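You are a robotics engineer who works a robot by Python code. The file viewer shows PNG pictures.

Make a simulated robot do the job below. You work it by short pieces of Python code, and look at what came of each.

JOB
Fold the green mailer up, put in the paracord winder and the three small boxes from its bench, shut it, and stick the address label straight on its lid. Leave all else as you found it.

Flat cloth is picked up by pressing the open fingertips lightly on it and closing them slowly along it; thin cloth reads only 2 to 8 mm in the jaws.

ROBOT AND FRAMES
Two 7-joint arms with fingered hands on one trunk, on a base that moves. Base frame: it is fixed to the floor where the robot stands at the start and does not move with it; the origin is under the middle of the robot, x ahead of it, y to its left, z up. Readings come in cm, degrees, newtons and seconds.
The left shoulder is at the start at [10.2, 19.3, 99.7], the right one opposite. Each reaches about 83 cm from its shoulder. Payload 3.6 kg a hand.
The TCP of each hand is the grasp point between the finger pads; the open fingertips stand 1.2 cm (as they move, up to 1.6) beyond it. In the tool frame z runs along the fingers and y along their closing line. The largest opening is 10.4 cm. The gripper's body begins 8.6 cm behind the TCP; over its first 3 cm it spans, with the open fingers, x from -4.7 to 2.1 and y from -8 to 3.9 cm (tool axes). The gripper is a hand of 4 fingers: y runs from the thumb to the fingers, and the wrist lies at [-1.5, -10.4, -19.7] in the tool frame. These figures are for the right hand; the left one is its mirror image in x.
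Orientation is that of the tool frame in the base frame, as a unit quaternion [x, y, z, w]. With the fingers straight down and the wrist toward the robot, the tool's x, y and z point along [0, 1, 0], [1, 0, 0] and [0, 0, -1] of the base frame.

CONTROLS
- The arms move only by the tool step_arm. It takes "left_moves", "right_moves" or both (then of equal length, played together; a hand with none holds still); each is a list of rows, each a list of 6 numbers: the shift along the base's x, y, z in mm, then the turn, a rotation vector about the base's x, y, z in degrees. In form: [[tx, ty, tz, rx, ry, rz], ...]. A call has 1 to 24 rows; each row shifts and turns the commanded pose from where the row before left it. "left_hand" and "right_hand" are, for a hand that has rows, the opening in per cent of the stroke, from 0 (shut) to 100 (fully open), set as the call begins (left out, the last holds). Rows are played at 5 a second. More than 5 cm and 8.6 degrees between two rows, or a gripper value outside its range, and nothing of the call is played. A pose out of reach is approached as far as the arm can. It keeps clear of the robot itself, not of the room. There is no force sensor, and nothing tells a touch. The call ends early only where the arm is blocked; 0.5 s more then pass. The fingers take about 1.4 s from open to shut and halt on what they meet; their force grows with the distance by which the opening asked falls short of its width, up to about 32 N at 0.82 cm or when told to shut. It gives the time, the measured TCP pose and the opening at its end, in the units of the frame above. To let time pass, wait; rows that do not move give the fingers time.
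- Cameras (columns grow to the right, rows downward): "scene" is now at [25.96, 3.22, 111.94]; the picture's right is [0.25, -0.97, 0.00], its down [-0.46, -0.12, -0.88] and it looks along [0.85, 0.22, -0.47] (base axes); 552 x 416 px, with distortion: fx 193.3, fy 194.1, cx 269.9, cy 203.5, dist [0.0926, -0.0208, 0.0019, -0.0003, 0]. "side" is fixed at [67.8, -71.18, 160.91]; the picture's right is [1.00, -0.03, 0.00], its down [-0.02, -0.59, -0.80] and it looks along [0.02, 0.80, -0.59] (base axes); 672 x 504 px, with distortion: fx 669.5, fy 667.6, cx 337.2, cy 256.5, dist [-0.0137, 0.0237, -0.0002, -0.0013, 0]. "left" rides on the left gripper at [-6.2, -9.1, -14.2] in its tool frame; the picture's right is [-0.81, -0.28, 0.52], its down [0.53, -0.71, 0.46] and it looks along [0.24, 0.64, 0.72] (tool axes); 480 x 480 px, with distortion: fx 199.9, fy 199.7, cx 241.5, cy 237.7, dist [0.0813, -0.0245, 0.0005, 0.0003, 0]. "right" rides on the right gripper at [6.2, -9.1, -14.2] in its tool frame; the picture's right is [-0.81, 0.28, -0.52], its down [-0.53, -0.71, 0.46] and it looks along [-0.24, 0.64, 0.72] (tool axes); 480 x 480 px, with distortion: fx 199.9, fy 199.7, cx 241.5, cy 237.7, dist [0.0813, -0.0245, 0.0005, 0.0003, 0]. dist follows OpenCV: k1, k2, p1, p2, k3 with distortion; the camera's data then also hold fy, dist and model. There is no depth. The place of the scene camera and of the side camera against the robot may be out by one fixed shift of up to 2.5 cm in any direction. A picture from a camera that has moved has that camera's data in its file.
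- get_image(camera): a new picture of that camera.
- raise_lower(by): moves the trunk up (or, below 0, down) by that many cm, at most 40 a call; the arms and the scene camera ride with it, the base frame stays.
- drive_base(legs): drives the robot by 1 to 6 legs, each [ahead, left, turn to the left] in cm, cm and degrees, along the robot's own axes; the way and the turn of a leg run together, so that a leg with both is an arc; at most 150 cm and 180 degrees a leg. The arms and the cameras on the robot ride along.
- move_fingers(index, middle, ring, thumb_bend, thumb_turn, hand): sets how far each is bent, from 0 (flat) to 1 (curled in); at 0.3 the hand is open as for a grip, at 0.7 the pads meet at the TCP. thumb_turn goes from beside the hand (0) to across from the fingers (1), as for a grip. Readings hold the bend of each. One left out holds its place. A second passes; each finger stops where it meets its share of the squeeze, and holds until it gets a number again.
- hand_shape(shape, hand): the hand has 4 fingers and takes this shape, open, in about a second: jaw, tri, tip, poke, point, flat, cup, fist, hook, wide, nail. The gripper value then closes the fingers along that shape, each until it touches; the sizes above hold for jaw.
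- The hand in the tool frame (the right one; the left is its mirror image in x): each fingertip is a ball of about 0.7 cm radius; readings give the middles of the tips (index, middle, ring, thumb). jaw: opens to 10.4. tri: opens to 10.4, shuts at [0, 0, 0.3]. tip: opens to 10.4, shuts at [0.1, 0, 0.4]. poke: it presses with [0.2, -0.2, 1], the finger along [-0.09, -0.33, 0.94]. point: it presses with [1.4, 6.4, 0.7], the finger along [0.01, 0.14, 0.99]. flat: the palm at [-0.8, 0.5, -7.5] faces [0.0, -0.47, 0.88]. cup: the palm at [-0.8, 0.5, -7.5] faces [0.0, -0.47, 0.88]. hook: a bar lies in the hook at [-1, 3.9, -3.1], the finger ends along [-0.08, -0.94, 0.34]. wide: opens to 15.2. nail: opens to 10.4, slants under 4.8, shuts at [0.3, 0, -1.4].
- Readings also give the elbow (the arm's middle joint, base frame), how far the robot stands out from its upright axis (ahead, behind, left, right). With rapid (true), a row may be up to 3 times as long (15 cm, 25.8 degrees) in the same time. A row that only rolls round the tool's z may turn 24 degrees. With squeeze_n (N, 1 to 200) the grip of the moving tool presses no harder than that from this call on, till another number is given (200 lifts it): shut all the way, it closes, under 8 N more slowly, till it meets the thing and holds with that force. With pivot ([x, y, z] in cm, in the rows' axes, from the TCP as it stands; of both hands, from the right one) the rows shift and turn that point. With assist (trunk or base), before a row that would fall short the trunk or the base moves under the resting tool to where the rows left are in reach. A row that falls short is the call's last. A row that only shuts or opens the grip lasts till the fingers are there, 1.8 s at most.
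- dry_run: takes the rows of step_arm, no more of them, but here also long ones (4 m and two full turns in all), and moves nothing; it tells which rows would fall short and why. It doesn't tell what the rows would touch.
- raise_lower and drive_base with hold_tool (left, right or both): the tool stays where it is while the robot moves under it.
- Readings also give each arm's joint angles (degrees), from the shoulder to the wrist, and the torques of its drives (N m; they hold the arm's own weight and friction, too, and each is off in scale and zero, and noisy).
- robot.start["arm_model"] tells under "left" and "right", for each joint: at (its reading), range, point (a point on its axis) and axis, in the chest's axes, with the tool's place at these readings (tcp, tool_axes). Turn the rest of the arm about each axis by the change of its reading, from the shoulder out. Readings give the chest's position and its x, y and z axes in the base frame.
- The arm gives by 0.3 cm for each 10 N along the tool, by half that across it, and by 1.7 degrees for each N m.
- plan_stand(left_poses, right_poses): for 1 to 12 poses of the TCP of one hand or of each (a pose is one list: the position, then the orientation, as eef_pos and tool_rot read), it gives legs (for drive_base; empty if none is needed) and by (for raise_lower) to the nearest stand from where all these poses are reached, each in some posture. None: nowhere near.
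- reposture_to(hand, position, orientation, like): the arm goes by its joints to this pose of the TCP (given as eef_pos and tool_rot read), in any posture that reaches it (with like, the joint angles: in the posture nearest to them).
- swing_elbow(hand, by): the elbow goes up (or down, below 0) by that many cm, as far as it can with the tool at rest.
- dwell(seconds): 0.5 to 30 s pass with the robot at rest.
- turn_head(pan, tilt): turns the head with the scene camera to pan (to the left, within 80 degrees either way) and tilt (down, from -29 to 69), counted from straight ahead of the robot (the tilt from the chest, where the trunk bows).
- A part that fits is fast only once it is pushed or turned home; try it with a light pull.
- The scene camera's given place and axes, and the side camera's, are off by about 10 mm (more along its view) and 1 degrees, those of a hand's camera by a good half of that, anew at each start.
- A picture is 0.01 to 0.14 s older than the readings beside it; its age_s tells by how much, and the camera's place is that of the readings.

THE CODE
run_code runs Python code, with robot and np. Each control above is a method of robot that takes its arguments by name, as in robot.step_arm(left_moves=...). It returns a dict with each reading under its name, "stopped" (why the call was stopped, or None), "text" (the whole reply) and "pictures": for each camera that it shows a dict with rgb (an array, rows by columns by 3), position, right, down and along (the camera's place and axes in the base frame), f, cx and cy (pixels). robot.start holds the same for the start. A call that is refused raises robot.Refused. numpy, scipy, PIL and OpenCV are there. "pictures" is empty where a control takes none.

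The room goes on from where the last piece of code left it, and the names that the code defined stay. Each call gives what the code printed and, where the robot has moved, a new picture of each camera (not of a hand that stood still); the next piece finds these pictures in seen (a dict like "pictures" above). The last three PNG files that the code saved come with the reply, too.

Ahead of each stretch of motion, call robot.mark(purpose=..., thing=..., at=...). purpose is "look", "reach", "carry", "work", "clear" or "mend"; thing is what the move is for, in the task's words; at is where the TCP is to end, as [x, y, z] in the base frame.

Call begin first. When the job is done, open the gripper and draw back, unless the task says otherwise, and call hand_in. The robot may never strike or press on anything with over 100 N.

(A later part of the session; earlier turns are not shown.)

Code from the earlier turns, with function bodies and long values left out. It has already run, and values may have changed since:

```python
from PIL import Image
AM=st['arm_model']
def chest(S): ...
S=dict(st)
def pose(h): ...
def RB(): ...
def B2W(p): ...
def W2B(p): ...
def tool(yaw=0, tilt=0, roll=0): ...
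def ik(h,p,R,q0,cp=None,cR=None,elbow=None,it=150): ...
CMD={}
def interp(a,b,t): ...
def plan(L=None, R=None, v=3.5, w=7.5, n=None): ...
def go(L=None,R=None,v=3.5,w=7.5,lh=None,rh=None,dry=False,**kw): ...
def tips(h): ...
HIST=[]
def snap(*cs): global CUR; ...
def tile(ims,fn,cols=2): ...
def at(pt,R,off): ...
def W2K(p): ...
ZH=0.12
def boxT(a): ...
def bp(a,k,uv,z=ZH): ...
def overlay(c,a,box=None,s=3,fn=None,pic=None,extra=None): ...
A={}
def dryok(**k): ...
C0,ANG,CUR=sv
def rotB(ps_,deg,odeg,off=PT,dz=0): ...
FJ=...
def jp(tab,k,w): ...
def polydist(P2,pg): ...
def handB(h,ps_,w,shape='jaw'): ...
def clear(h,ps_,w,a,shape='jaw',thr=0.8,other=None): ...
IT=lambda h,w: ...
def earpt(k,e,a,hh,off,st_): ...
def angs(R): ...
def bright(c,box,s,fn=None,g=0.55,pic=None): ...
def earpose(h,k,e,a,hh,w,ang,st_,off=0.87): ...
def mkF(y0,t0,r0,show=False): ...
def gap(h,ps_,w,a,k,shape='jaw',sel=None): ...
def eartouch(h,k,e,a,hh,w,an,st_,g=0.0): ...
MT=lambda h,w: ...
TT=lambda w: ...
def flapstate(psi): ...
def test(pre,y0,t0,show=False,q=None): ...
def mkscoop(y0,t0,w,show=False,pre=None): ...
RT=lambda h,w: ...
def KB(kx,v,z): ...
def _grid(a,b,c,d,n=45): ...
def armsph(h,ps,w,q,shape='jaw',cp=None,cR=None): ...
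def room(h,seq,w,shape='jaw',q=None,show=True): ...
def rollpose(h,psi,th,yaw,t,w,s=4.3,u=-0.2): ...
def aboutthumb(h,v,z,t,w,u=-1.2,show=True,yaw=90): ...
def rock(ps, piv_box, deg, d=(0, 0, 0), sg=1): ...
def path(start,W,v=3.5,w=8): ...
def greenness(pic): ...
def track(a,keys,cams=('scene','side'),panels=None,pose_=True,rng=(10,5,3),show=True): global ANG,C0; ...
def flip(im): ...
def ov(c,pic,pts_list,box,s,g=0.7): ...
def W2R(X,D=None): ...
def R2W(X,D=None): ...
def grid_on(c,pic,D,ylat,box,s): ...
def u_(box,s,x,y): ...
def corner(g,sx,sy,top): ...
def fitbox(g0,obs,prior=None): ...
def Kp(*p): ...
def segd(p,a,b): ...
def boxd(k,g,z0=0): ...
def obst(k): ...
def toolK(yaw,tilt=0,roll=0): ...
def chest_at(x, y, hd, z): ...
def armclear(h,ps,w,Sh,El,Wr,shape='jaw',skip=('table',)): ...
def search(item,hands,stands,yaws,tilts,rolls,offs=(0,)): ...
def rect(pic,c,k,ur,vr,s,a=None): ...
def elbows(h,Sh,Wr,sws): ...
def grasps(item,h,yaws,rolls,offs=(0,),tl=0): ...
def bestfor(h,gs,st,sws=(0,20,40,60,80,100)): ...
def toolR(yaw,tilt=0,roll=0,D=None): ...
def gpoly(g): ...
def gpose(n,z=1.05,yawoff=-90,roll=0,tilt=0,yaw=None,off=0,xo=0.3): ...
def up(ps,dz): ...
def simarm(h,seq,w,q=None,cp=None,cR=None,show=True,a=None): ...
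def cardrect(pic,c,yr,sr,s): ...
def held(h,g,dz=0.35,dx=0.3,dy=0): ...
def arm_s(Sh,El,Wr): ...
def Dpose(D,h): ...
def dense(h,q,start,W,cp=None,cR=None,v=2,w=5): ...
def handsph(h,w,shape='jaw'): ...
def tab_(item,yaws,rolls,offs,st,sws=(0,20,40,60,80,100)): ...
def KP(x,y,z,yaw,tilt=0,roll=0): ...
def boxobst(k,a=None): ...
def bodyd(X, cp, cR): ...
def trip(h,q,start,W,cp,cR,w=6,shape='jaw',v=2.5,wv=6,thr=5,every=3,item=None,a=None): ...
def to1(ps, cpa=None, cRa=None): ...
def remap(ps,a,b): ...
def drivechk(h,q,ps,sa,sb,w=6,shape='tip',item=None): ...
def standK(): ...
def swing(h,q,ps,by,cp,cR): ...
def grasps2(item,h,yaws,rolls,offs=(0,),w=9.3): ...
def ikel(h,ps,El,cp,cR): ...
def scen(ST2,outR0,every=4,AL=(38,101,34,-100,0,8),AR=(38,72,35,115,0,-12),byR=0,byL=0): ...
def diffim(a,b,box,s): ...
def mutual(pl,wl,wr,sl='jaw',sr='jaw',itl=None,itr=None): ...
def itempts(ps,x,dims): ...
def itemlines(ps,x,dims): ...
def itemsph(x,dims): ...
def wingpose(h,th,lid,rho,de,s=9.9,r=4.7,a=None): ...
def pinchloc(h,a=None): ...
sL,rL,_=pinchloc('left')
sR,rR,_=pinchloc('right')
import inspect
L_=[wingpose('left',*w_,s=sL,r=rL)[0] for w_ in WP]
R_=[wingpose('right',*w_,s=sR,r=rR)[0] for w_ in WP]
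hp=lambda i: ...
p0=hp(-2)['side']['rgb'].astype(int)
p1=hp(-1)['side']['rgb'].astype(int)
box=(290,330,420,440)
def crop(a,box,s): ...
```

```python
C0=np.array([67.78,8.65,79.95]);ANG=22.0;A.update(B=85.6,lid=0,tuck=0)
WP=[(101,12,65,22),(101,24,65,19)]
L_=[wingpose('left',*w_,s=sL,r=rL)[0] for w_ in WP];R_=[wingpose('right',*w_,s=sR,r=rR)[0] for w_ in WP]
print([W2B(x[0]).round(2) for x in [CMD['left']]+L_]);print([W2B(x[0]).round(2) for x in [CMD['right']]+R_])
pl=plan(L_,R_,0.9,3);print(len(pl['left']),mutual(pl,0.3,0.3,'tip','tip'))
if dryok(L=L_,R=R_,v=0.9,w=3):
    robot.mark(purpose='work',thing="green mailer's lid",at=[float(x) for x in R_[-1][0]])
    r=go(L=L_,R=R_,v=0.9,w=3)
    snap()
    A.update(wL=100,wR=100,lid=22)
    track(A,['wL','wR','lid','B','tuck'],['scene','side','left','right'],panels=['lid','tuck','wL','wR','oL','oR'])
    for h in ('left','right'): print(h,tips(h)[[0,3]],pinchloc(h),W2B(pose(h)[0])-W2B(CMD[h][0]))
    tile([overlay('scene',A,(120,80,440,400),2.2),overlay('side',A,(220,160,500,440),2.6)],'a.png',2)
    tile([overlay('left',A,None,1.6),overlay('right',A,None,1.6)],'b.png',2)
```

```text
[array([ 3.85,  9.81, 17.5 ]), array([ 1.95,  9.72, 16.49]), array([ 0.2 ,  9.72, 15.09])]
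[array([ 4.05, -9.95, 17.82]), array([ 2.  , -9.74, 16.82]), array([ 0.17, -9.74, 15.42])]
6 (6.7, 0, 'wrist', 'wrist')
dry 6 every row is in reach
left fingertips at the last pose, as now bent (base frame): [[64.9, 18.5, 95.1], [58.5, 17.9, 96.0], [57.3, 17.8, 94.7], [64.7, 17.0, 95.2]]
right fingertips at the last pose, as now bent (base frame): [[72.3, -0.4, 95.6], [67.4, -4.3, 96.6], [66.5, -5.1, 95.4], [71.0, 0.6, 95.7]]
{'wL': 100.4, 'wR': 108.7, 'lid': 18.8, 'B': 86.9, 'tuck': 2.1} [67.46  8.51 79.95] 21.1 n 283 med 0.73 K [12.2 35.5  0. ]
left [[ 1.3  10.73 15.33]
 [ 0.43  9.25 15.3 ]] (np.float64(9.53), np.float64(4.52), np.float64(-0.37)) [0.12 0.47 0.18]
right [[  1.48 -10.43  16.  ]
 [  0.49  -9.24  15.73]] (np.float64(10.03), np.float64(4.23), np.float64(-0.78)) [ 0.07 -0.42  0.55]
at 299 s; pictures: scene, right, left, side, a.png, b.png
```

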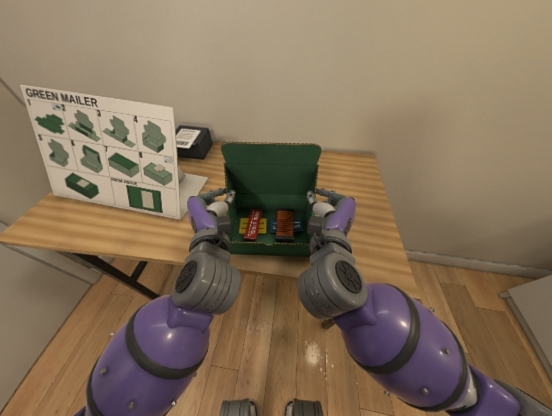

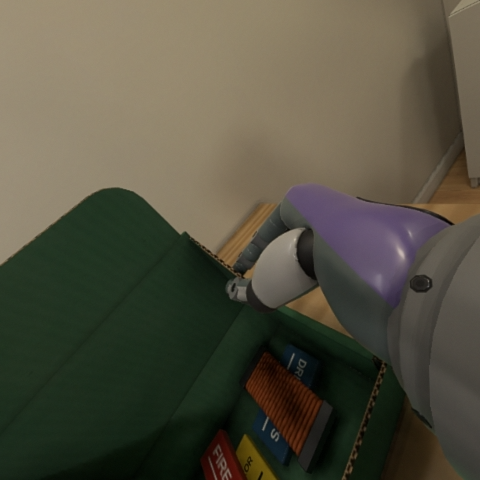

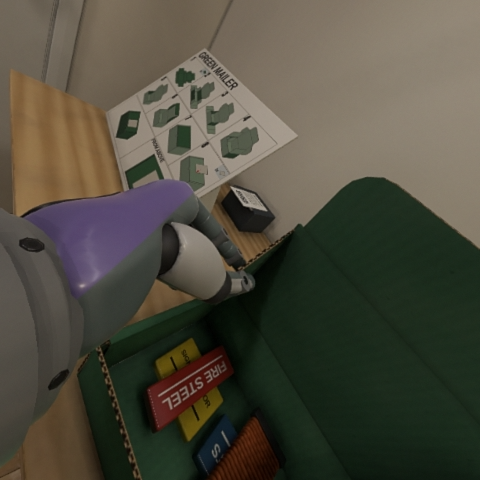

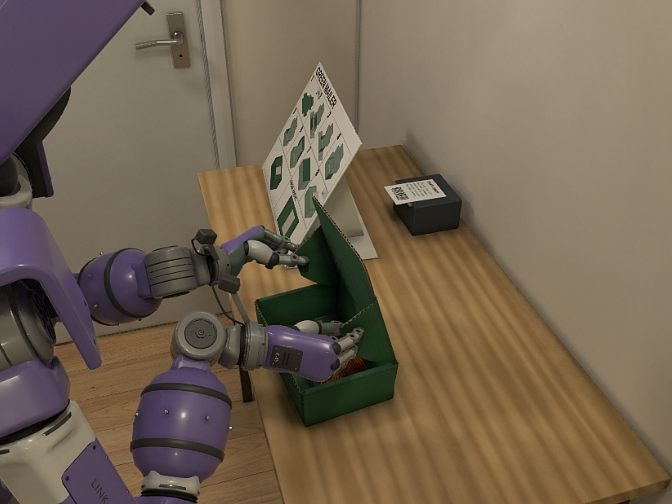

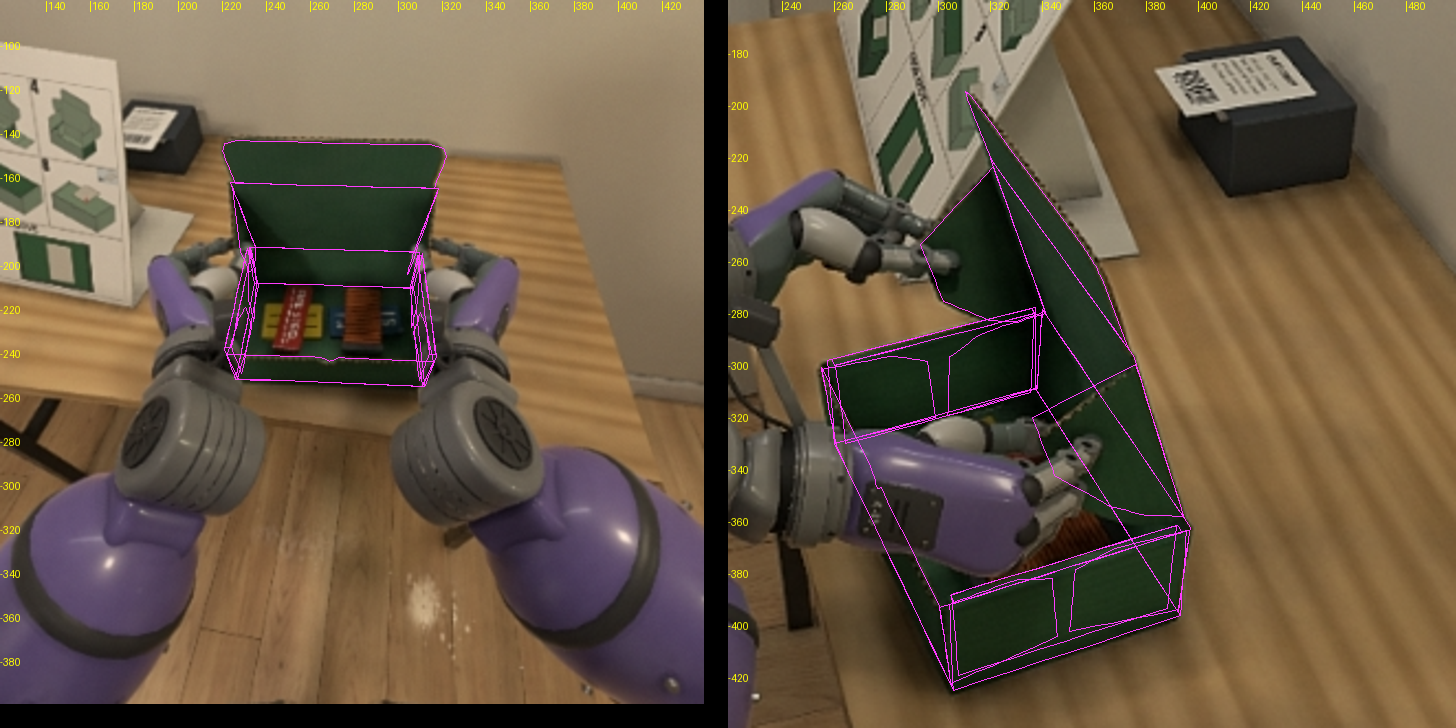

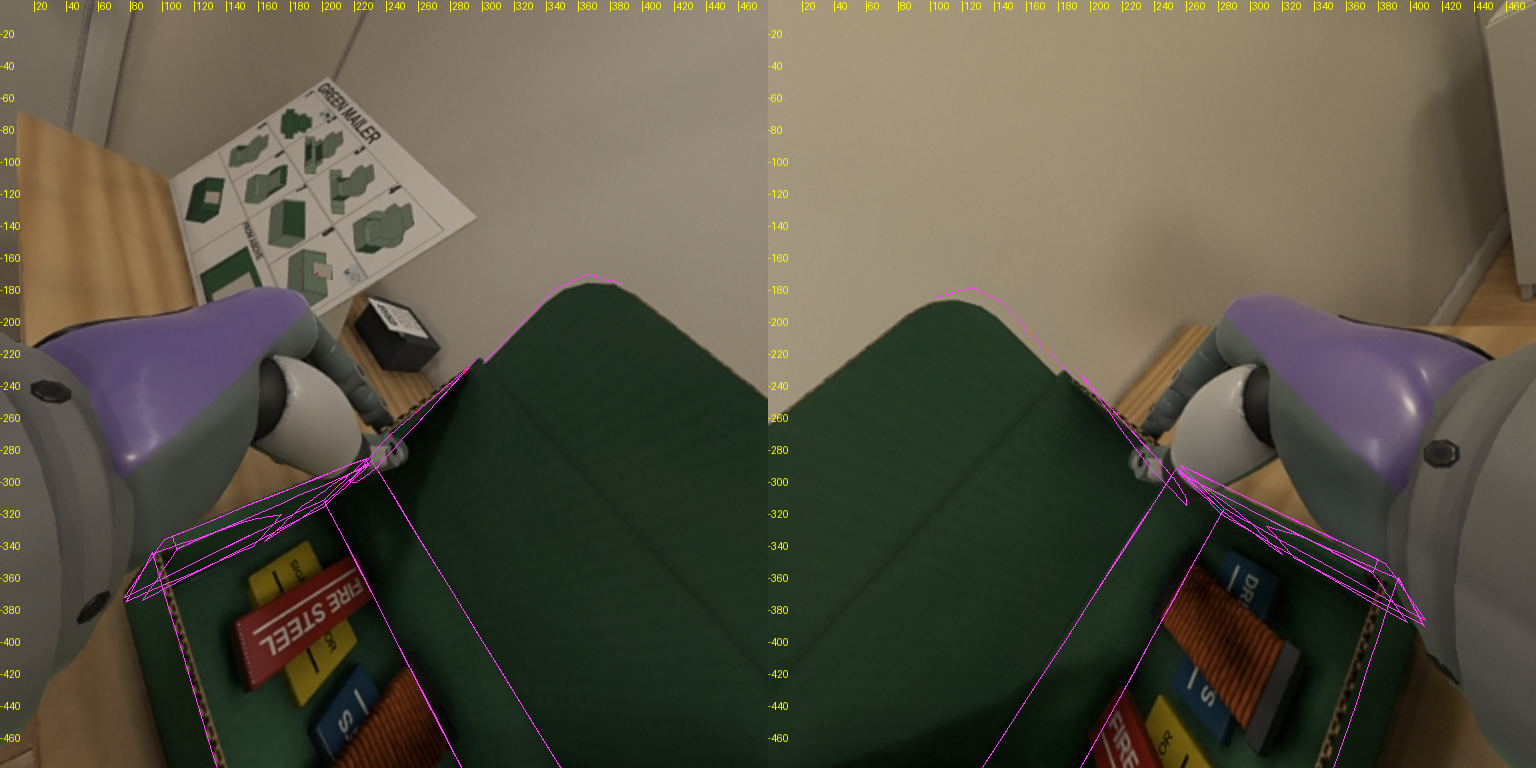

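```python
p1=CUR['side']['rgb'].astype(int)
tile([crop(p1*1.9,(345,320,410,385),10),crop(p1*2.4,(290,245,355,310),10)],'a.png',2)
for w_ in [(101,36,65,17),(100,47,65,15),(99,52,65,15)]:
    for h,s_,r_ in (('left',sL,rL),('right',sR,rR)):
        ps,b=wingpose(h,*w_,s=s_,r=r_);print(w_,h,W2B(ps[0]).round(1),clear(h,ps,0.3,b,'tip',1.2))
```

```text
(101, 36, 65, 17) left [-1.5  9.7 13.2] thumb/wL:-0.3 idxtip/wL:-0.2 thtip/wL:-0.2 mid/wL:1.0 midtip/wL:1.1
(101, 36, 65, 17) right [-1.6 -9.7 13.5] thumb/wR:-0.2 idxtip/wR:-0.2 thtip/wR:-0.2 mid/wR:1.0 midtip/wR:1.1
(100, 47, 65, 15) left [-2.5  9.8 11.3] idxtip/wL:-0.2 thumb/wL:-0.2 thtip/wL:-0.1 mid/wL:0.9 midtip/wL:0.9 ring/sL:1.0 ring/oL:1.0 ring/iL:1.0 ringtip/sL:1.1 ringtip/iL:1.1 ringtip/oL:1.1
(100, 47, 65, 15) right [-2.6 -9.8 11.6] idxtip/wR:-0.2 thtip/wR:-0.1 thumb/wR:-0.1 mid/wR:1.0 midtip/wR:1.0
(99, 52, 65, 15) left [-2.8  9.9 10.4] idxtip/wL:-0.2 thtip/wL:-0.1 thumb/wL:-0.1 ring/sL:0.1 ring/oL:0.2 ringtip/sL:0.2 ring/iL:0.2 ringtip/oL:0.2 ringtip/iL:0.2 ring/eFL:0.5 ringtip/eFL:0.5 mid/wL:0.8 ringtip/F:0.8 midtip/wL:0.9 ring/F:1.1
(99, 52, 65, 15) right [-3.  -9.9 10.7] idxtip/wR:-0.2 thtip/wR:-0.1 thumb/wR:0.0 ring/sR:0.4 ring/oR:0.4 ring/iR:0.4 ringtip/sR:0.4 ringtip/oR:0.5 ringtip/iR:0.5 ring/eFR:0.8 ringtip/eFR:0.8 mid/wR:1.0 ringtip/F:1.0 midtip/wR:1.0 ring/F:1.1
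at 299 s; pictures: a.png
```

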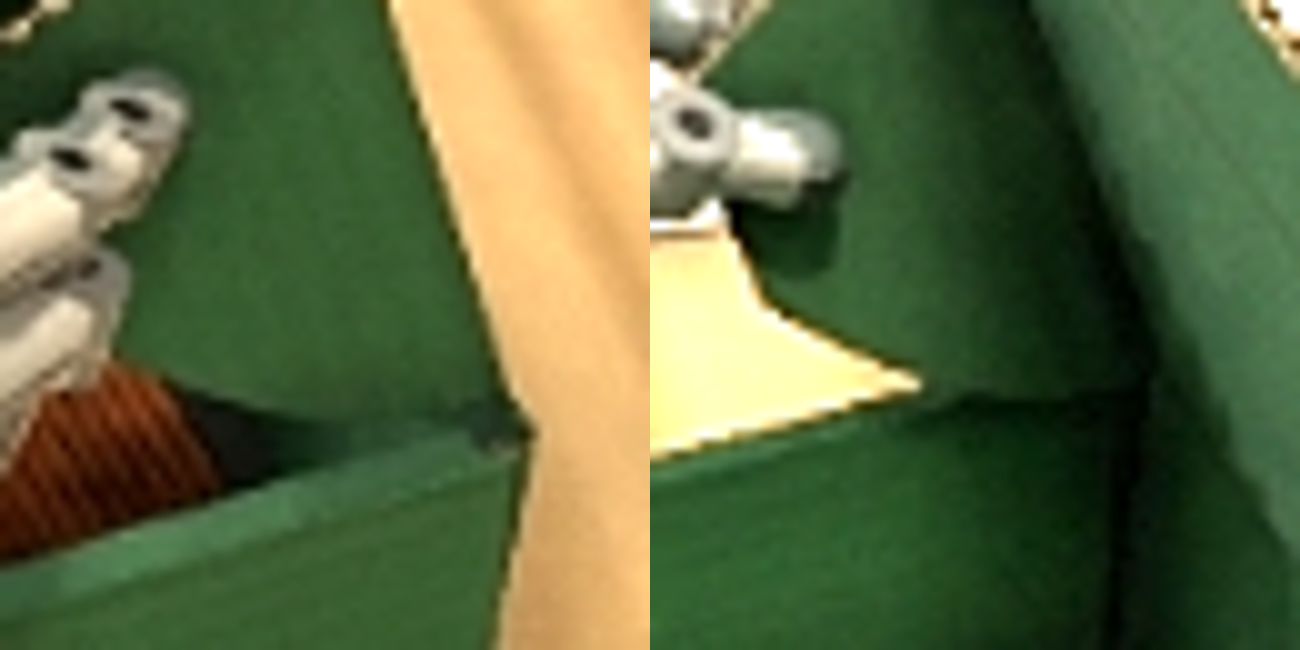

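```python
C0=np.array([67.7,8.6,79.95]);ANG=21.8;A.update(B=86,tuck=0)
WP=[(101,36,65,17),(100,48,65,15)]
L_=[wingpose('left',*w_,s=sL,r=rL)[0] for w_ in WP];R_=[wingpose('right',*w_,s=sR,r=rR)[0] for w_ in WP]
print([W2B(x[0]).round(2) for x in [CMD['left']]+L_]);print([W2B(x[0]).round(2) for x in [CMD['right']]+R_])
pl=plan(L_,R_,0.9,3);print(len(pl['left']),mutual(pl,0.3,0.3,'tip','tip'))
if dryok(L=L_,R=R_,v=0.9,w=3):
    robot.mark(purpose='work',thing="green mailer's lid",at=[float(x) for x in R_[-1][0]])
    r=go(L=L_,R=R_,v=0.9,w=3)
    snap()
    A.update(wL=100,wR=100,lid=43)
    track(A,['lid','B','tuck'],['scene','side','left','right'],panels=['lid','tuck','oL','oR'])
    for h in ('left','right'): print(h,tips(h)[[0,3]],pinchloc(h),W2B(pose(h)[0])-W2B(CMD[h][0]))
    tile([overlay('scene',A,(120,80,440,400),2.2),overlay('side',A,(220,160,500,440),2.6)],'a.png',2)
    tile([overlay('left',A,None,1.6),overlay('right',A,None,1.6)],'b.png',2)
```

```text
[array([ 0.26,  9.74, 15.09]), array([-1.32,  9.72, 13.31]), array([-2.36,  9.8 , 11.3 ])]
[array([ 0.3 , -9.72, 15.42]), array([-1.41, -9.74, 13.62]), array([-2.51, -9.82, 11.59])]
6 (7.0, 0, 'wrist', 'wrist')
dry 6 every row is in reach
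left fingertips at the last pose, as now bent (base frame): [[62.4, 17.7, 91.2], [55.9, 17.1, 91.8], [54.8, 16.9, 90.4], [62.1, 16.0, 91.2]]
right fingertips at the last pose, as now bent (base frame): [[69.8, -1.5, 91.8], [64.8, -5.5, 92.4], [63.9, -6.2, 91.0], [68.3, -0.6, 91.6]]
{'lid': 41.4, 'B': 86.6, 'tuck': 5.2} [67.41  8.41 79.95] 21.63 n 211 med 0.51 K [12.1 35.4  0. ]
left [[-1.14 10.71 11.43]
 [-2.02  9.24 11.38]] (np.float64(8.98), np.float64(4.93), np.float64(-0.39)) [0.11 0.32 0.03]
right [[ -1.48 -10.39  12.23]
 [ -2.46  -9.05  11.98]] (np.float64(9.77), np.float64(4.85), np.float64(-0.11)) [-0.06 -0.33  0.58]
at 301 s; pictures: scene, right, left, side, a.png, b.png
```

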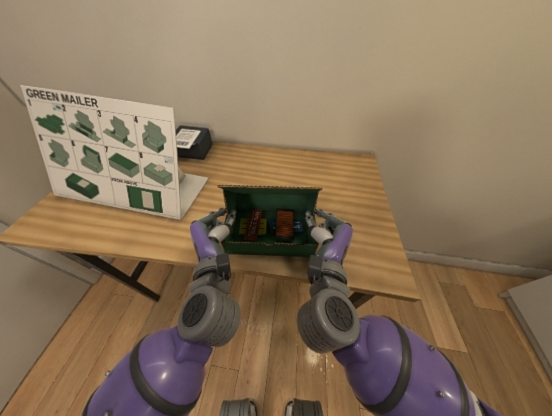

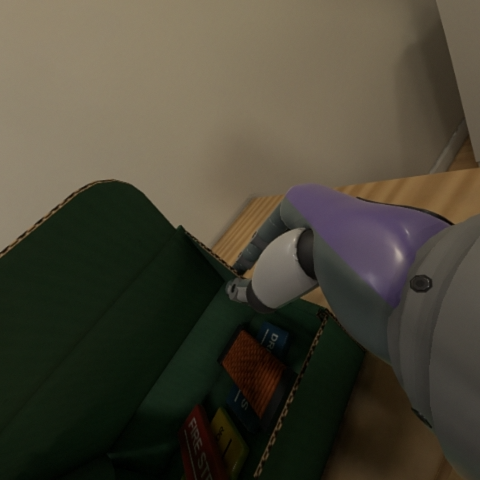

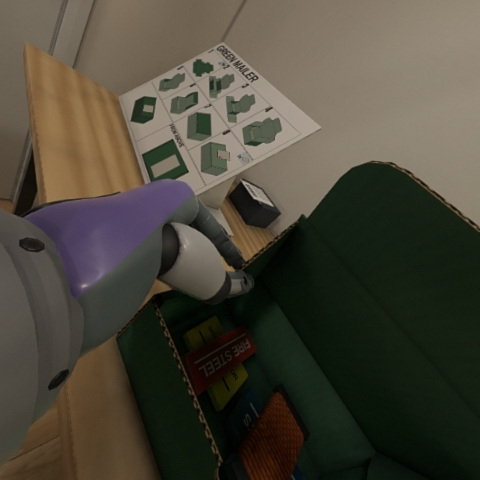

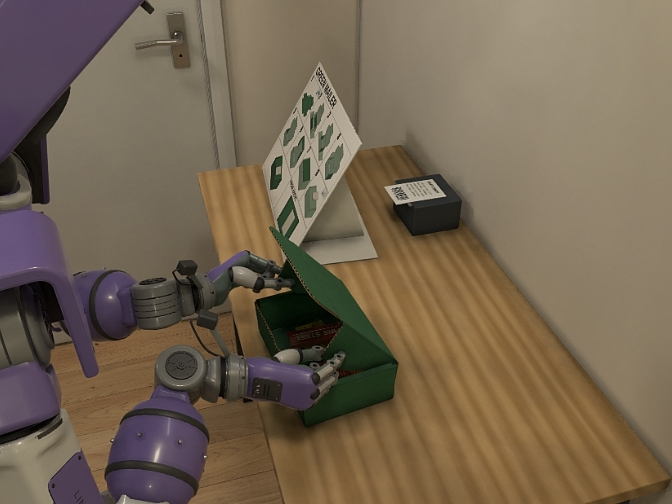

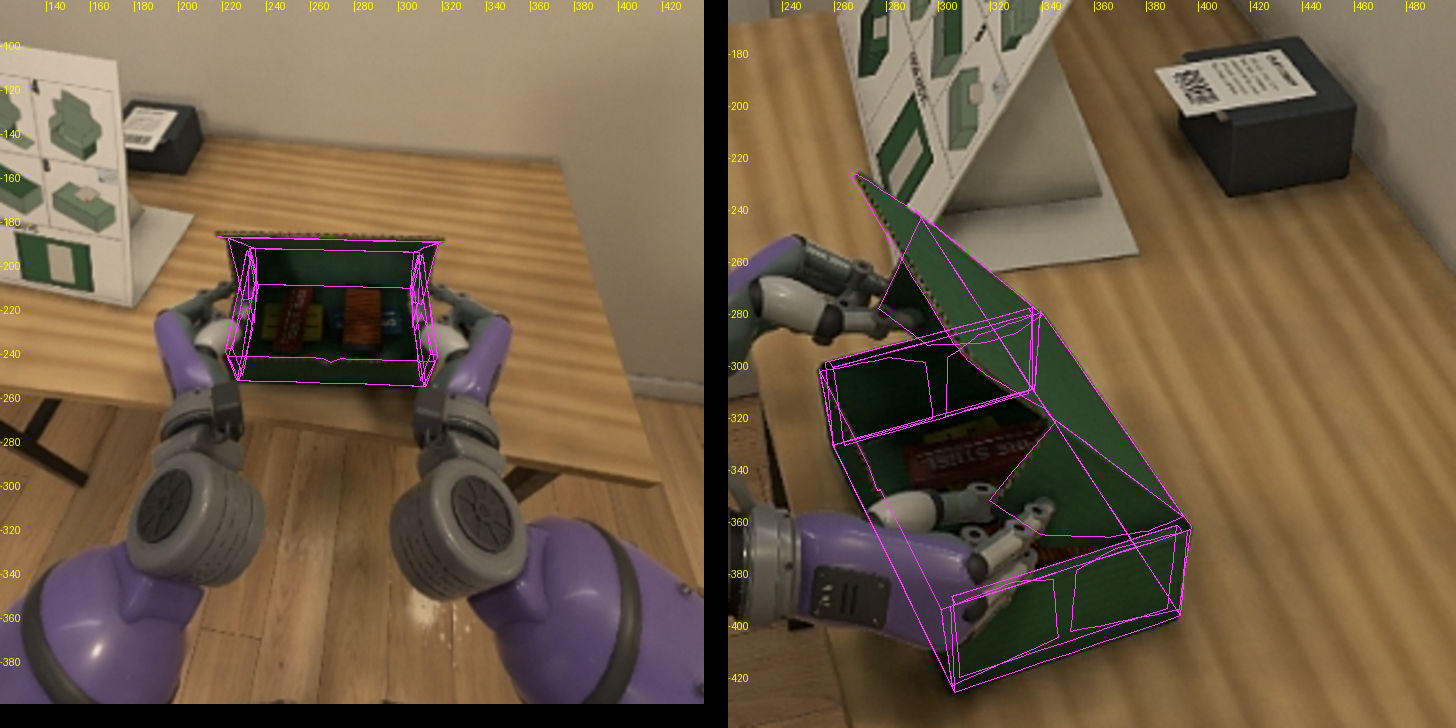

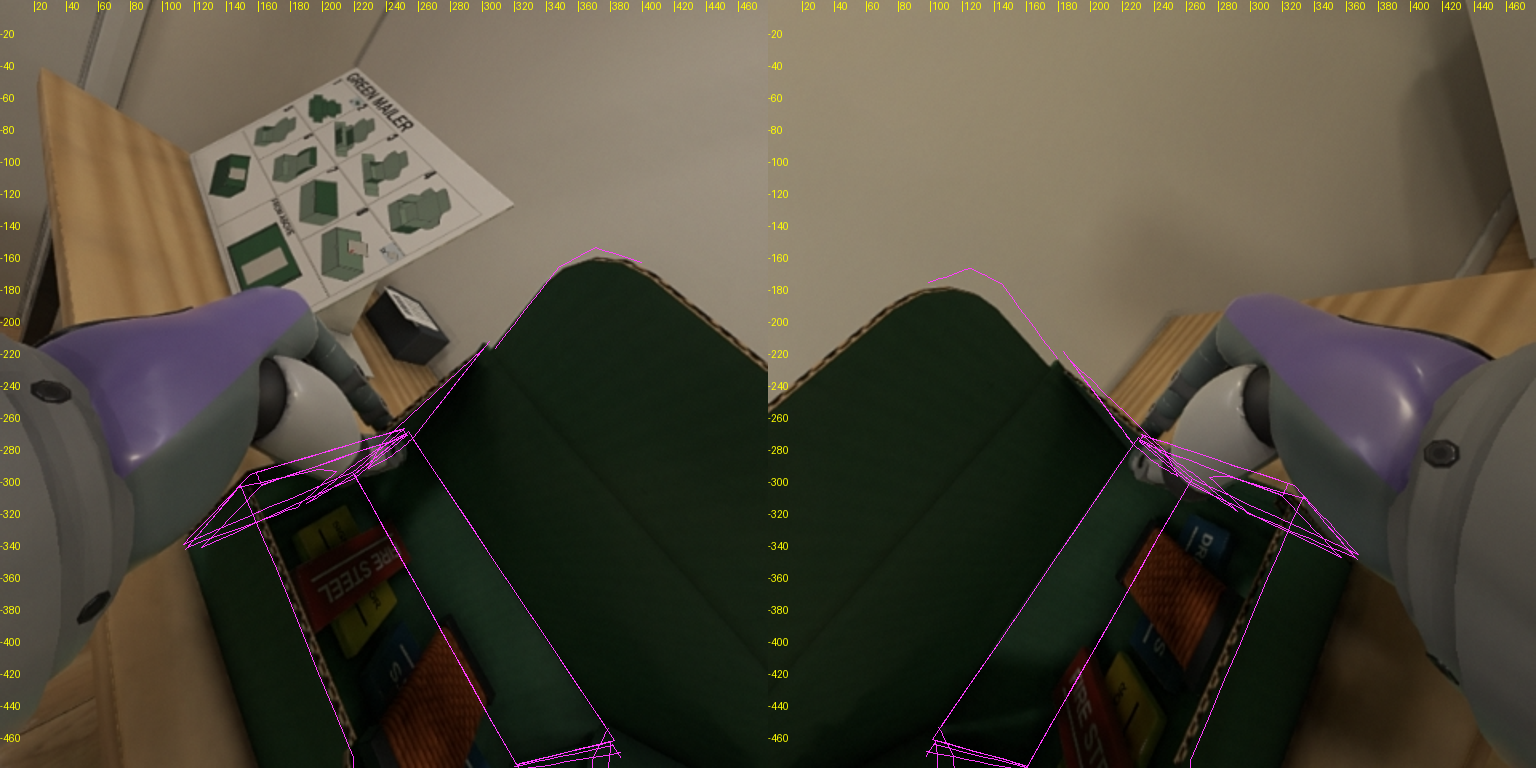

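```python
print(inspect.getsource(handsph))
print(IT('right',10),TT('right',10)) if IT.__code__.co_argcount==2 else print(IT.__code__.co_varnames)
for h in ('left','right'):
    print(h,S[h+'_joints'] if h+'_joints' in S else [k for k in S if k.startswith(h)])
print([k for k in S if not k.startswith(('left','right'))])
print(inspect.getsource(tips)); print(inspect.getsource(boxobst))
```

```text
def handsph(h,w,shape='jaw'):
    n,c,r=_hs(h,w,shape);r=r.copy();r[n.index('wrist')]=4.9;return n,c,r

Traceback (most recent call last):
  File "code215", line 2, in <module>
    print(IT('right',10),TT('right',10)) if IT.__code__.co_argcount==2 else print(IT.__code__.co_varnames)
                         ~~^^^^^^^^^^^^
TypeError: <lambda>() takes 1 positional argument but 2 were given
at 301 s; pictures: none, as the robot has not moved
```

```python
print([k for k in S if k.startswith('right')])
print([k for k in S if not k.startswith(('left','right'))])
n,c,r=handsph('right',5,'tip')
for a_,b_,c_ in zip(n,c,r): print(a_,b_.round(1),c_,end=' | ')
```

```text
['right_eef_pos', 'right_tool_rot', 'right_width', 'right_shape', 'right_bend', 'right_fingertips', 'right_joint angles', 'right_joint torques', 'right_elbow', "right joints allow a turn about the tool's z of", 'right hand out of reach, approached as far as the arm can']
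['stopped', 'text', 't', 'trunk travel left (down, up)', 'robot x, y, heading', 'stands out', 'chest position', 'chest axes', 'head pan, tilt', 'pictures', 'arm_model', 'cut short', 'stopped in leg 1']
idx [ 0.9  3.2 -8. ] 1.0 | idx [ 0.8  3.4 -7.1] 0.9800000000000001 | idx [ 0.7  3.6 -6.2] 0.96 | idx [ 0.6  3.8 -5.4] 0.9400000000000001 | idx [ 0.5  4.  -4.5] 0.92 | idx [ 0.4  4.2 -3.6] 0.9 | idx [ 0.4  4.2 -3.6] 0.85 | idx [ 0.3  4.1 -2.8] 0.8333333333333335 | idx [ 0.2  4.  -1.9] 0.8166666666666667 | idx [ 0.   3.9 -1.1] 0.8 | idxtip [ 0.   3.9 -1.1] 0.75 | idxtip [ 0.   3.6 -0.4] 0.725 | idxtip [0.  3.2 0.4] 0.7 | palm [ 0.5  2.4 -9. ] 1.7 | palm [ 0.5  1.2 -9.7] 1.7428571428571429 | palm [  0.4   0.  -10.5] 1.7857142857142856 | palm [  0.4  -1.2 -11.2] 1.8285714285714283 | palm [  0.4  -2.4 -12. ] 1.8714285714285714 | palm [  0.3  -3.6 -12.7] 1.9142857142857141 | palm [  0.3  -4.8 -13.5] 1.957142857142857 | palm [  0.2  -6.  -14.2] 2.0 | mid [-1.2  3.2 -8. ] 1.0 | mid [-1.2  3.1 -7.1] 0.9800000000000001 | mid [-1.2  2.9 -6.2] 0.96 | mid [-1.2  2.8 -5.2] 0.9400000000000001 | mid [-1.2  2.6 -4.3] 0.92 | mid [-1.1  2.5 -3.4] 0.9 | mid [-1.1  2.5 -3.4] 0.85 | mid [-1.1  1.6 -3.3] 0.8333333333333335 | mid [-1.1  0.6 -3.2] 0.8166666666666667 | mid [-1.1 -0.3 -3.1] 0.8 | midtip [-1.1 -0.3 -3.1] 0.75 | midtip [-1.1 -0.4 -3.9] 0.725 | midtip [-1.1 -0.4 -4.7] 0.7 | palm [-1.2  2.4 -9. ] 1.7 | palm [-1.2  1.2 -9.7] 1.7428571428571429 | palm [ -1.2   0.  -10.5] 1.7857142857142856 | palm [ -1.2  -1.2 -11.2] 1.8285714285714283 | palm [ -1.2  -2.4 -12. ] 1.8714285714285714 | palm [ -1.2  -3.6 -12.7] 1.9142857142857141 | palm [ -1.2  -4.8 -13.5] 1.957142857142857 | palm [ -1.2  -6.  -14.2] 2.0 | ring [-3.4  3.2 -8.4] 1.0 | ring [-3.3  3.1 -7.4] 0.9800000000000001 | ring [-3.3  2.9 -6.4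] 0.96 | ring [-3.2  2.8 -5.4] 0.9400000000000001 | ring [-3.1  2.6 -4.4] 0.92 | ring [-3.   2.5 -3.4] 0.9 | ring [-3.   2.5 -3.4] 0.85 | ring [-3.   1.6 -3.3] 0.8333333333333335 | ring [-2.9  0.6 -3.2] 0.8166666666666667 | ring [-2.8 -0.3 -3.1] 0.8 | ringtip [-2.8 -0.3 -3.1] 0.75 | ringtip [-2.8 -0.4 -3.9] 0.725 | ringtip [-2.8 -0.4 -4.7] 0.7 | palm [-2.9  2.4 -9. ] 1.7 | palm [-2.9  1.2 -9.7] 1.7428571428571429 | palm [ -2.9   0.  -10.5] 1.7857142857142856 | palm [ -2.9  -1.2 -11.2] 1.8285714285714283 | palm [ -2.8  -2.4 -12. ] 1.8714285714285714 | palm [ -2.8  -3.6 -12.7] 1.9142857142857141 | palm [ -2.8  -4.8 -13.5] 1.957142857142857 | palm [ -2.8  -6.  -14.2] 2.0 | thbase [ 0.  -2.2 -9.2] 1.5 | thbase [ 0.  -2.3 -8.2] 1.7 | thbase [ 0.  -2.5 -7.2] 1.9 | thbase [ 0.  -2.5 -7.2] 1.9 | thbase [ 0.  -2.8 -5.9] 1.525 | thbase [ 0.  -3.2 -4.6] 1.15 | thumb [ 0.  -3.2 -4.6] 1.0 | thumb [ 0.  -3.5 -3.6] 0.9833333333333334 | thumb [ 0.  -3.8 -2.7] 0.9666666666666667 | thumb [ 0.  -4.1 -1.7] 0.95 | thtip [ 0.  -4.1 -1.7] 0.85 | thtip [ 0.  -3.7 -0.7] 0.7849999999999999 | thtip [ 0.  -3.4  0.2] 0.72 | flange [ -1.5  -7.7 -16.1] 3.9 | wrist [ -1.5 -10.4 -19.7] 4.9 | cam [  2.5  -7.5 -15.3] 0.6 | cam [  3.8  -8.1 -15. ] 0.6333333333333333 | cam [  5.   -8.6 -14.7] 0.6666666666666666 | cam [  6.3  -9.2 -14.4] 0.7 | cam [  6.3  -9.2 -14.4] 1.4 | cam [  6.9 -10.8 -16.2] 1.4 |
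at 301 s; pictures: none, as the robot has not moved
```

```python
def st(e,th,a=None,wl=93,wr=93):
    a=a or A;return dict(a,lid=180-a['B']-e,tuck=th,wL=wl,wR=wr)
def outer(b,k,s,v,off):
    # point 'off' outside the mid-plane of panel k
    return bp(b,k,(s,v),z=ZH-off)[0]
def tuckpose(e,th,v=5,rt=4.4,w=5.6,tilt=None,g=0,yaw=0,roll=0,off=0.87):
    b=st(e,th);Tc=outer(b,'tuck',29+rt,v,off);Mi=np.linalg.inv(boxT(b)['lid'])
    def mk(t): return at(Tc,tool(yaw,t,roll),TT(w))
    def gi(t):
        p,R=mk(t);c=W2B(p+R@IT('right',w));return ZH-(Mi@np.r_[c,1])[2]-0.85-g
    if tilt is None:
        from scipy.optimize import brentq
        tilt=brentq(gi,-60,70)
    return mk(tilt),b,round(tilt,1),round(gi(tilt)+g,2)
print(W2B(chest(S)[0]),S['left_joint angles'],S['right_joint angles'])
for e,th in [(46,0),(46,30),(46,62),(46,80),(44,95),(42,104),(30,104),(19,104)]:
    ps,b,t,g=tuckpose(e,th);print(e,th,'tilt',t,W2B(ps[0]).round(1),clear('right',ps,5.6,b,'jaw',0.7))
for de in (15,20,25):
    for h,s_,r_ in (('left',sL,rL),('right',sR,rR)):
        ps,b=wingpose(h,99,54,65,de,s=s_,r=r_);b=st(45,0,wl=99,wr=99);q,e_,El,Wr=ik(h,*ps,S[h+'_joint angles']);print(de,h,W2B(ps[0]).round(1),q.round(),round(e_,2),clear(h,ps,0.3,b,'tip',0.9))
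```

```text
[-43.71  -1.16  40.41] [14.7, 19.1, -35.6, 126.8, -57.1, -60.1, 144.5] [26.9, 28.5, -51.7, 127.5, -56.4, -78.2, 153.7]
46 0 tilt -44.8 [-1.8  5.  19. ] thtip/tuck:-0.0 idxtip/lid:0.0 midtip/lid:0.0 ringtip/lid:0.3
46 30 tilt -26.0 [-2.8  5.  18.3] midtip/lid:-0.0 idxtip/lid:-0.0 thtip/tuck:-0.0 ringtip/lid:0.3
46 62 tilt -7.6 [-3.  5. 17.] midtip/lid:-0.0 idxtip/lid:-0.0 thtip/tuck:0.0 ringtip/lid:0.3
46 80 tilt -0.2 [-2.6  5.  16.1] thtip/tuck:0.0 idxtip/lid:0.0 midtip/lid:0.0 ringtip/lid:0.2
44 95 tilt 5.0 [-2.3  5.  15. ] midtip/lid:0.0 thtip/tuck:0.0 idxtip/lid:0.0 ringtip/lid:0.2
42 104 tilt 7.3 [-2.1  5.  14.1] thtip/tuck:0.0 midtip/lid:0.0 idxtip/lid:0.0 ringtip/lid:0.2
30 104 tilt 19.3 [-3.3  5.  11.9] thtip/tuck:0.0 idxtip/lid:0.0 midtip/lid:0.0 ringtip/lid:0.2
19 104 tilt 30.3 [-3.9  5.   9.7] thtip/tuck:-0.0 idxtip/lid:0.0 midtip/lid:0.0 thtip/F:0.1 ringtip/lid:0.2
15 left [-2.8  9.9 10.1] [ 13.  20. -36. 126. -59. -59. 147.] 0.0 thtip/wL:-0.3 ring/sL:-0.2 ringtip/sL:-0.1 ring/oL:-0.1 ring/iL:-0.1 ringtip/oL:-0.1 ringtip/iL:-0.1 thumb/wL:-0.0 idxtip/wL:-0.0 ring/eFL:0.2 ringtip/eFL:0.2 ringtip/F:0.6 ring/F:0.9
15 right [-3.  -9.9 10.4] [ 25.  29. -53. 126. -58. -77. 156.] 0.0 thtip/wR:-0.3 thumb/wR:-0.1 idxtip/wR:-0.0 ring/sR:0.1 ring/oR:0.1 ringtip/sR:0.1 ring/iR:0.1 ringtip/oR:0.2 ringtip/iR:0.2 ring/eFR:0.5 ringtip/eFR:0.5 ringtip/F:0.7 ring/F:0.9
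20 left [-2.8  9.9 10.2] [ 15.  19. -37. 128. -53. -64. 138.] 0.0 thtip/wL:-0.3 thumb/wL:-0.1 idxtip/wL:-0.0 ring/sL:0.2 ring/oL:0.2 ringtip/sL:0.2 ring/iL:0.2 ringtip/oL:0.2 ringtip/iL:0.3 ring/eFL:0.5 ringtip/eFL:0.6 ringtip/F:0.9
20 right [-3.  -9.9 10.4] [ 26.  28. -52. 128. -53. -81. 149.] 0.0 thtip/wR:-0.3 thumb/wR:-0.1 idxtip/wR:-0.0 ring/sR:0.4 ring/oR:0.5 ringtip/sR:0.5 ring/iR:0.5 ringtip/oR:0.5 ringtip/iR:0.5 ring/eFR:0.8 ringtip/eFR:0.9
25 left [-2.8  9.9 10.2] [ 17.  19. -37. 130. -48. -69. 131.] 0.0 thtip/wL:-0.3 thumb/wL:-0.1 idxtip/wL:-0.0 ring/sL:0.5 ring/oL:0.6 ringtip/sL:0.6 ring/iL:0.6 ringtip/oL:0.6 ringtip/iL:0.6
25 right [-3.  -9.9 10.5] [ 28.  28. -51. 130. -47. -85. 142.] 0.0 thtip/wR:-0.3 thumb/wR:-0.1 idxtip/wR:-0.0 ring/sR:0.8 ring/oR:0.8 ringtip/sR:0.9 ring/iR:0.9 ringtip/oR:0.9
at 301 s; pictures: none, as the robot has not moved
```

```python
print(AM['right']['range'],AM['left']['range'])
cp,cR=chest(S)
b46=st(46,0,wl=99,wr=93)
R0=wingpose('right',99,55,65,22,s=sR,r=rR)[0];L0=wingpose('left',99,54,65,23,s=sL,r=rL)[0]
q=ik('right',*R0,S['right_joint angles'])[0]
def sh(ps,d): return (ps[0]+RB()@np.array(d,float),ps[1])
W1=[sh(R0,(-3.6,-0.3,1.2))]
Rt=tool(0,-8,0)
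def mixR(Ra,Rb,t): return interp((np.zeros(3),Ra),(np.zeros(3),Rb),t)[1]
P0=tuckpose(46,-6,tilt=-8)[0]
W1+=[(B2W([-9.5,-11,16.5]),mixR(R0[1],Rt,0.22)),(B2W([-10.5,-8,24]),mixR(R0[1],Rt,0.55)),(B2W([-6,-1,27]),mixR(R0[1],Rt,0.85)),(B2W([-2,4,25]),Rt)]
print(W2B(P0[0]))
q1=trip('right',q,R0,W1,cp,cR,w=2.5,shape='tip',v=2,wv=6,every=1,a=b46)
```

```text
[[-66.0, 170.0], [-23.0, 147.0], [-147.0, 147.0], [2.0, 144.0], [-164.0, 164.0], [-115.0, 115.0], [-172.0, 172.0]] [[-66.0, 170.0], [-23.0, 147.0], [-147.0, 147.0], [2.0, 144.0], [-164.0, 164.0], [-115.0, 115.0], [-172.0, 172.0]]
[-0.51  5.   21.38]
0 [ 8. 25. 11.] [ 25  29 -53 132 -53 -83 146]  el [-24.  -3.  11.] box/idxtip:0.7
1 [ 7. 24. 12.] [ 23  30 -54 135 -55 -85 146]  el [-25.  -3.  11.] box/idxtip:1.0
2 [ 6. 24. 13.] [ 23  32 -54 140 -51 -87 139]  el [-24.  -4.  12.] box/idxtip:1.8
3 [ 5. 24. 14.] [ 23  33 -52 143 -48 -87 132] e0.8 el [-24.  -4.  12.] box/idxtip:2.7
4 [ 5. 24. 15.] [ 19  28 -48 143 -49 -83 123] e2.7 el [-26.  -3.  11.] box/idxtip:3.8 trunk/fore:4.3
5 [ 4. 23. 17.] [ 12  19 -41 143 -50 -76 110] e4.6 el [-30.   1.  10.] trunk/fore:2.5 box/idxtip:4.7
6 [ 4. 24. 18.] [  8   3 -34 143 -49 -70  89] e5.9 el [-34.   9.   9.] trunk/fore:0.2 box/idxtip:3.7
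7 [ 4. 24. 19.] [  6 -19 -30 143 -48 -67  62] e6.8 el [-36.  20.  11.] trunk/fore:-6.0 box/idxtip:2.7
8 [ 3. 25. 20.] [ 19 -22 -30 143 -48 -87  51] e7.3 el [-30.  23.  11.] trunk/fore:-2.0 box/idxtip:1.9
9 [ 3. 25. 22.] [  32  -22  -28  143  -44 -105   41] e7.1 el [-23.  24.  12.] box/idxtip:1.3 trunk/wrist:2.2 head/wrist:4.6
10 [ 3. 26. 23.] [  40  -22  -26  143  -42 -114   35] e6.6 el [-19.  24.  13.] box/idxtip:1.2 trunk/wrist:1.9 head/wrist:2.4
11 [ 3. 26. 24.] [  40  -22  -27  143  -41 -114   31] e6.3 el [-19.  24.  13.] head/wrist:0.1 trunk/wrist:1.6 box/idxtip:1.6
12 [ 3. 28. 25.] [  41  -22  -26  143  -38 -114   28] e5.0 el [-19.  24.  13.] head/wrist:-1.2 box/idxtip:1.4 trunk/wrist:2.7
13 [ 4. 29. 25.] [  41  -22  -27  143  -36 -114   24] e4.1 el [-19.  24.  13.] head/wrist:-0.7 box/idxtip:1.7 trunk/wrist:4.3
14 [ 5. 31. 26.] [  41  -22  -27  143  -34 -114   21] e4.2 el [-19.  25.  13.] head/wrist:0.5 box/idxtip:2.4
15 [ 6. 32. 26.] [  42  -22  -28  141  -33 -114   19] e5.1 el [-18.  25.  13.] head/wrist:1.7 box/idxtip:3.2
16 [ 6. 34. 27.] [  46  -22  -28  137  -31 -114   17] e6.2 el [-17.  25.  14.] head/wrist:3.0 box/thtip:3.7
17 [ 7. 35. 27.] [  48  -22  -27  132  -29 -114   17] e6.2 el [-15.  25.  14.] box/thtip:3.1 head/wrist:4.6
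18 [ 8. 36. 26.] [  51  -22  -27  126  -27 -114   17] e6.2 el [-14.  25.  15.] box/thtip:2.7
19 [ 9. 38. 26.] [  54  -22  -27  121  -25 -114   17] e6.2 el [-13.  25.  16.] box/thtip:2.6
20 [10. 39. 25.] [  57  -22  -27  115  -22 -114   17] e6.1 el [-12.  25.  17.] box/thtip:2.8
worst {'box': (0.7, 'idxtip', 0), 'trunk': (-6.0, 'fore', 7), 'head': (-1.2, 'wrist', 12)}
at 301 s; pictures: none, as the robot has not moved
```

```python
W1=[sh(R0,(-3.4,-0.3,1.2))]
W1+=[(B2W([-5.5,-14.5,13.5]),mixR(R0[1],Rt,0.08)),(B2W([1,-16,19]),mixR(R0[1],Rt,0.35)),(B2W([4,-13,24.5]),mixR(R0[1],Rt,0.62)),(B2W([3,-4,26]),mixR(R0[1],Rt,0.88)),(B2W([0,4,24]),Rt)]
q1=trip('right',q,R0,W1,cp,cR,w=2.5,shape='tip',v=2,wv=6,every=1,a=b46)
```

```text
0 [ 9. 25. 11.] [ 25  29 -53 132 -53 -83 146]  el [-24.  -3.  11.] box/idxtip:0.7
1 [ 7. 24. 12.] [ 23  30 -54 135 -55 -85 146]  el [-25.  -3.  11.] box/idxtip:0.9
2 [ 7. 23. 12.] [ 23  34 -52 138 -50 -85 143]  el [-24.  -5.  12.] box/thtip:1.5
3 [ 8. 22. 13.] [ 24  38 -50 141 -45 -84 142]  el [-23.  -7.  13.] box/thtip:1.7
4 [ 8. 20. 14.] [ 24  42 -47 143 -40 -84 140]  el [-23.  -8.  15.] box/thtip:2.6
5 [10. 20. 15.] [ 28  43 -44 143 -32 -83 134] e0.6 el [-21.  -9.  15.] box/thtip:2.4
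6 [11. 20. 16.] [ 32  44 -41 143 -23 -83 128] e0.9 el [-19.  -9.  16.] box/thtip:2.4
7 [12. 20. 17.] [ 37  46 -39 143 -12 -83 122] e0.8 el [-17. -10.  18.] box/thtip:2.5
8 [14. 20. 18.] [ 43  48 -37 143  -2 -85 117] e0.3 el [-15. -10.  19.] box/thtip:2.8
9 [15. 20. 19.] [ 48  50 -36 142   7 -85 111]  el [-13. -11.  21.] box/thtip:3.6
10 [16. 20. 20.] [ 54  49 -36 140  13 -88 106]  el [-11. -10.  21.] box/thtip:3.8
11 [16. 21. 21.] [ 60  47 -36 138  19 -91 100]  el [-9. -9. 22.] box/thtip:4.3
12 [17. 22. 22.] [ 65  46 -37 136  25 -94  95]  el [-7. -8. 23.] 
13 [17. 22. 23.] [ 70  44 -38 133  30 -96  90]  el [-6. -7. 24.] 
14 [18. 23. 25.] [ 75  42 -39 129  34 -99  85]  el [-4. -6. 25.] 
15 [17. 25. 25.] [  79   38  -41  127   36 -102   82]  el [-2. -4. 26.] 
16 [17. 26. 25.] [  83   34  -44  124   38 -105   80]  el [-1. -2. 27.] 
17 [16. 28. 25.] [  87   31  -46  121   40 -108   77]  el [ 0. -0. 28.] 
18 [16. 30. 26.] [  90   27  -48  118   42 -110   75]  el [ 2.  2. 29.] 
19 [16. 32. 26.] [  93   23  -50  114   43 -112   72]  el [ 2.  4. 30.] 
20 [15. 33. 26.] [  93   20  -52  112   43 -113   72]  el [ 3.  6. 30.] 
21 [14. 35. 25.] [  95   18  -54  111   44 -114   72]  el [ 3.  7. 30.] 
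22 [13. 36. 25.] [  96   16  -56  109   45 -114   73]  el [ 3.  8. 31.] box/thtip:5.0
23 [12. 38. 24.] [  97   13  -59  107   46 -114   74]  el [ 4. 10. 31.] box/thtip:4.3
24 [12. 39. 24.] [  99   11  -61  105   47 -114   74]  el [ 4. 11. 32.] box/thtip:3.6
worst {'box': (0.7, 'idxtip', 0), 'trunk': (5.8, 'fore', 1)}
at 301 s; pictures: none, as the robot has not moved
```

```python
print(S['trunk travel left (down, up)'])
Sh=cp+cR@[2,-19.26,0];print(W2B(Sh))
def sols(h,ps,q0):
    out=[]
    sg=1 if h=='left' else -1;Sh=cp+cR@[2,19.26*sg,0]
    for el in ([-15,-35,15],[-10,-35,30],[-10,-30,45],[-12,-22,60]):
        el=np.array(el,float);el[1]*=-sg
        q,e,El,Wr=ik(h,*ps,q0,elbow=B2W(el));out.append('%s e%.1f el%s'%(q.round().astype(int),e,W2B(El).round().astype(int)))
    return out
for roll in (0,20,35):
  for yaw in (0,20):
    ps=tuckpose(46,0,tilt=-8,roll=roll,yaw=yaw)[0];print('roll',roll,'yaw',yaw)
    for s_ in sols('right',ps,q1): print('   ',s_)
```

```text
[-42.6, 11.0]
[-41.43 -20.36  39.54]
roll 0 yaw 0
    [  94    9  -61  106   42 -114   74] e0.0 el[-12 -22  29]
    [ 103   13  -71  106   51 -106   82] e0.0 el[-11 -24  33]
    [124  16 -94 106  68 -87  93] e0.0 el[-11 -25  44]
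    [ 150    7 -122  106   86  -59  100] e0.0 el[-15 -21  56]
roll 0 yaw 20
    [  87    7  -53  107   39 -110   50] e0.0 el[-13 -21  26]
    [102  15 -70 106  54 -97  63] e0.0 el[-11 -25  33]
    [124  18 -94 106  69 -77  74] e0.0 el[-11 -26  44]
    [ 151    9 -124  106   86  -48   81] e0.0 el[-15 -22  56]
roll 20 yaw 0
    [  80   16  -49  116   40 -102   74] e0.0 el[-15 -26  23]
    [ 98  26 -68 116  53 -88  88] e0.0 el[-13 -31  32]
    [125  28 -99 116  64 -65 102] e0.0 el[-13 -32  44]
    [ 156   14 -134  115   73  -33  118] e0.0 el[-16 -25  58]
roll 20 yaw 20
    [ 81  15 -46 109  51 -95  53] e0.0 el[-15 -26  24]
    [ 98  26 -67 109  63 -78  64] e0.0 el[-13 -31  32]
    [125  29 -99 109  76 -53  74] e0.0 el[-13 -32  44]
    [ 155   13 -137  109   94  -19   79] e0.0 el[-16 -25  58]
roll 35 yaw 0
    [ 73  23 -44 120  44 -87  76] e0.0 el[-18 -30  21]
    [ 94  35 -69 120  52 -69  92] e0.0 el[-15 -35  30]
    [ 129   35 -109  120   56  -44  113] e0.0 el[-14 -36  45]
    [ 157   16 -143  120   32  -19  161] e0.0 el[-17 -27  58]
roll 35 yaw 20
    [ 75  21 -42 109  60 -82  53] e0.0 el[-17 -29  22]
    [ 94  33 -67 109  71 -62  62] e0.0 el[-15 -34  30]
    [ 128   34 -109  109   85  -32   71] e0.0 el[-14 -35  44]
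    [ 152   19 -140  109  119   -5   54] e0.0 el[-16 -28  55]
at 301 s; pictures: none, as the robot has not moved
```

```python
def tuckpose(e,th,v=5,rt=4.4,w=5.6,tilt=None,g=0,yaw=0,roll=15,off=0.87):
    from scipy.optimize import brentq
    b=st(e,th);Tc=outer(b,'tuck',29+rt,v,off);Mi=np.linalg.inv(boxT(b)['lid'])
    n,c0,r0=handsph('right',w,'jaw');sel=[i for i,x in enumerate(n) if x in('idxtip','midtip','ringtip')]
    def mk(t): return at(Tc,tool(yaw,t,roll),TT(w))
    def gi(t):
        p,R=mk(t);c=W2B(p+c0[sel]@R.T);return (ZH-(np.c_[c,np.ones(len(c))]@Mi.T)[:,2]-0.15-r0[sel]).min()-g
    if tilt is None: tilt=brentq(gi,-60,70)
    return mk(tilt),b,round(tilt,1),round(gi(tilt)+g,2)
ITtip=lambda w:np.r_[0,jp(FJ,'tip',w)]
def lclear(ps,w,shape='tip'):
    n,c,r=handsph('left',w,shape);c=ps[0]+c@ps[1].T;k=W2K(c);o=obst(k);nn=np.array(n)
    m={x:(o[x]-r).min() for x in ('card','strut','foot','table')}
    m['box']=min(((boxobst(k,st(e,104))-r)[nn!='idxtip']).min() for e in (46,20,0))
    m['tip']=min(((boxobst(k,st(e,104))-r)[nn=='idxtip'][:2]).min() for e in (46,))
    mm=9
    for e,th in ((46,62),(42,104),(19,104)):
        p2=RP[(e,th)];mm=min(mm,mutual({'left':[ps],'right':[p2]},w,5.6,shape,'jaw')[0])
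    m['right']=mm
    return m
RP={k:tuckpose(*k)[0] for k in ((46,62),(42,104),(19,104))}
res=[]
for w in (3,6,10.4):
  for yaw in (-50,-35,-20,0):
    for tilt in (-20,0,20):
      for roll in (-35,-50,-65,-80):
        for v in (7,8.5):
          ps=at([8.8,v,5.5],tool(yaw,tilt,roll),ITtip(w));m=lclear(ps,w)
          sc=min(m['card']-2,m['strut']-2,m['foot']-1,m['table']-1,m['box'],m['right']-2,m['tip']+1)
          if sc>0.3: res.append((round(sc,1),w,yaw,tilt,roll,v,{k:round(float(x),1) for k,x in m.items()}))
res.sort(key=lambda x:-x[0])
for x in res[:25]:
    ps=at([8.8,x[5],5.5],tool(*x[2:5]),ITtip(x[1]));q,e,El,Wr=ik('left',*ps,[50,30,-40,90,0,-50,90]);print(x,q.round().astype(int),round(e,1))
```

```text
(np.float64(0.8), 10.4, -20, -20, -35, 8.5, {'card': 3.3, 'strut': 7.6, 'foot': 12.4, 'table': 4.8, 'box': 0.8, 'tip': 0.6, 'right': 8.7}) [ 66  25 -24  75  71 -89   3] 0.0
(np.float64(0.5), 10.4, -35, 0, -35, 8.5, {'card': 2.9, 'strut': 7.8, 'foot': 11.3, 'table': 4.8, 'box': 0.5, 'tip': 0.5, 'right': 9.0}) [ 57  27 -19  80  76 -79 -12] 0.0
(np.float64(0.4), 6, -35, 0, -35, 8.5, {'card': 2.5, 'strut': 6.8, 'foot': 12.0, 'table': 4.8, 'box': 0.4, 'tip': 0.6, 'right': 9.0}) [ 60  24 -19  75  74 -79 -13] 0.0
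at 301 s; pictures: none, as the robot has not moved
```

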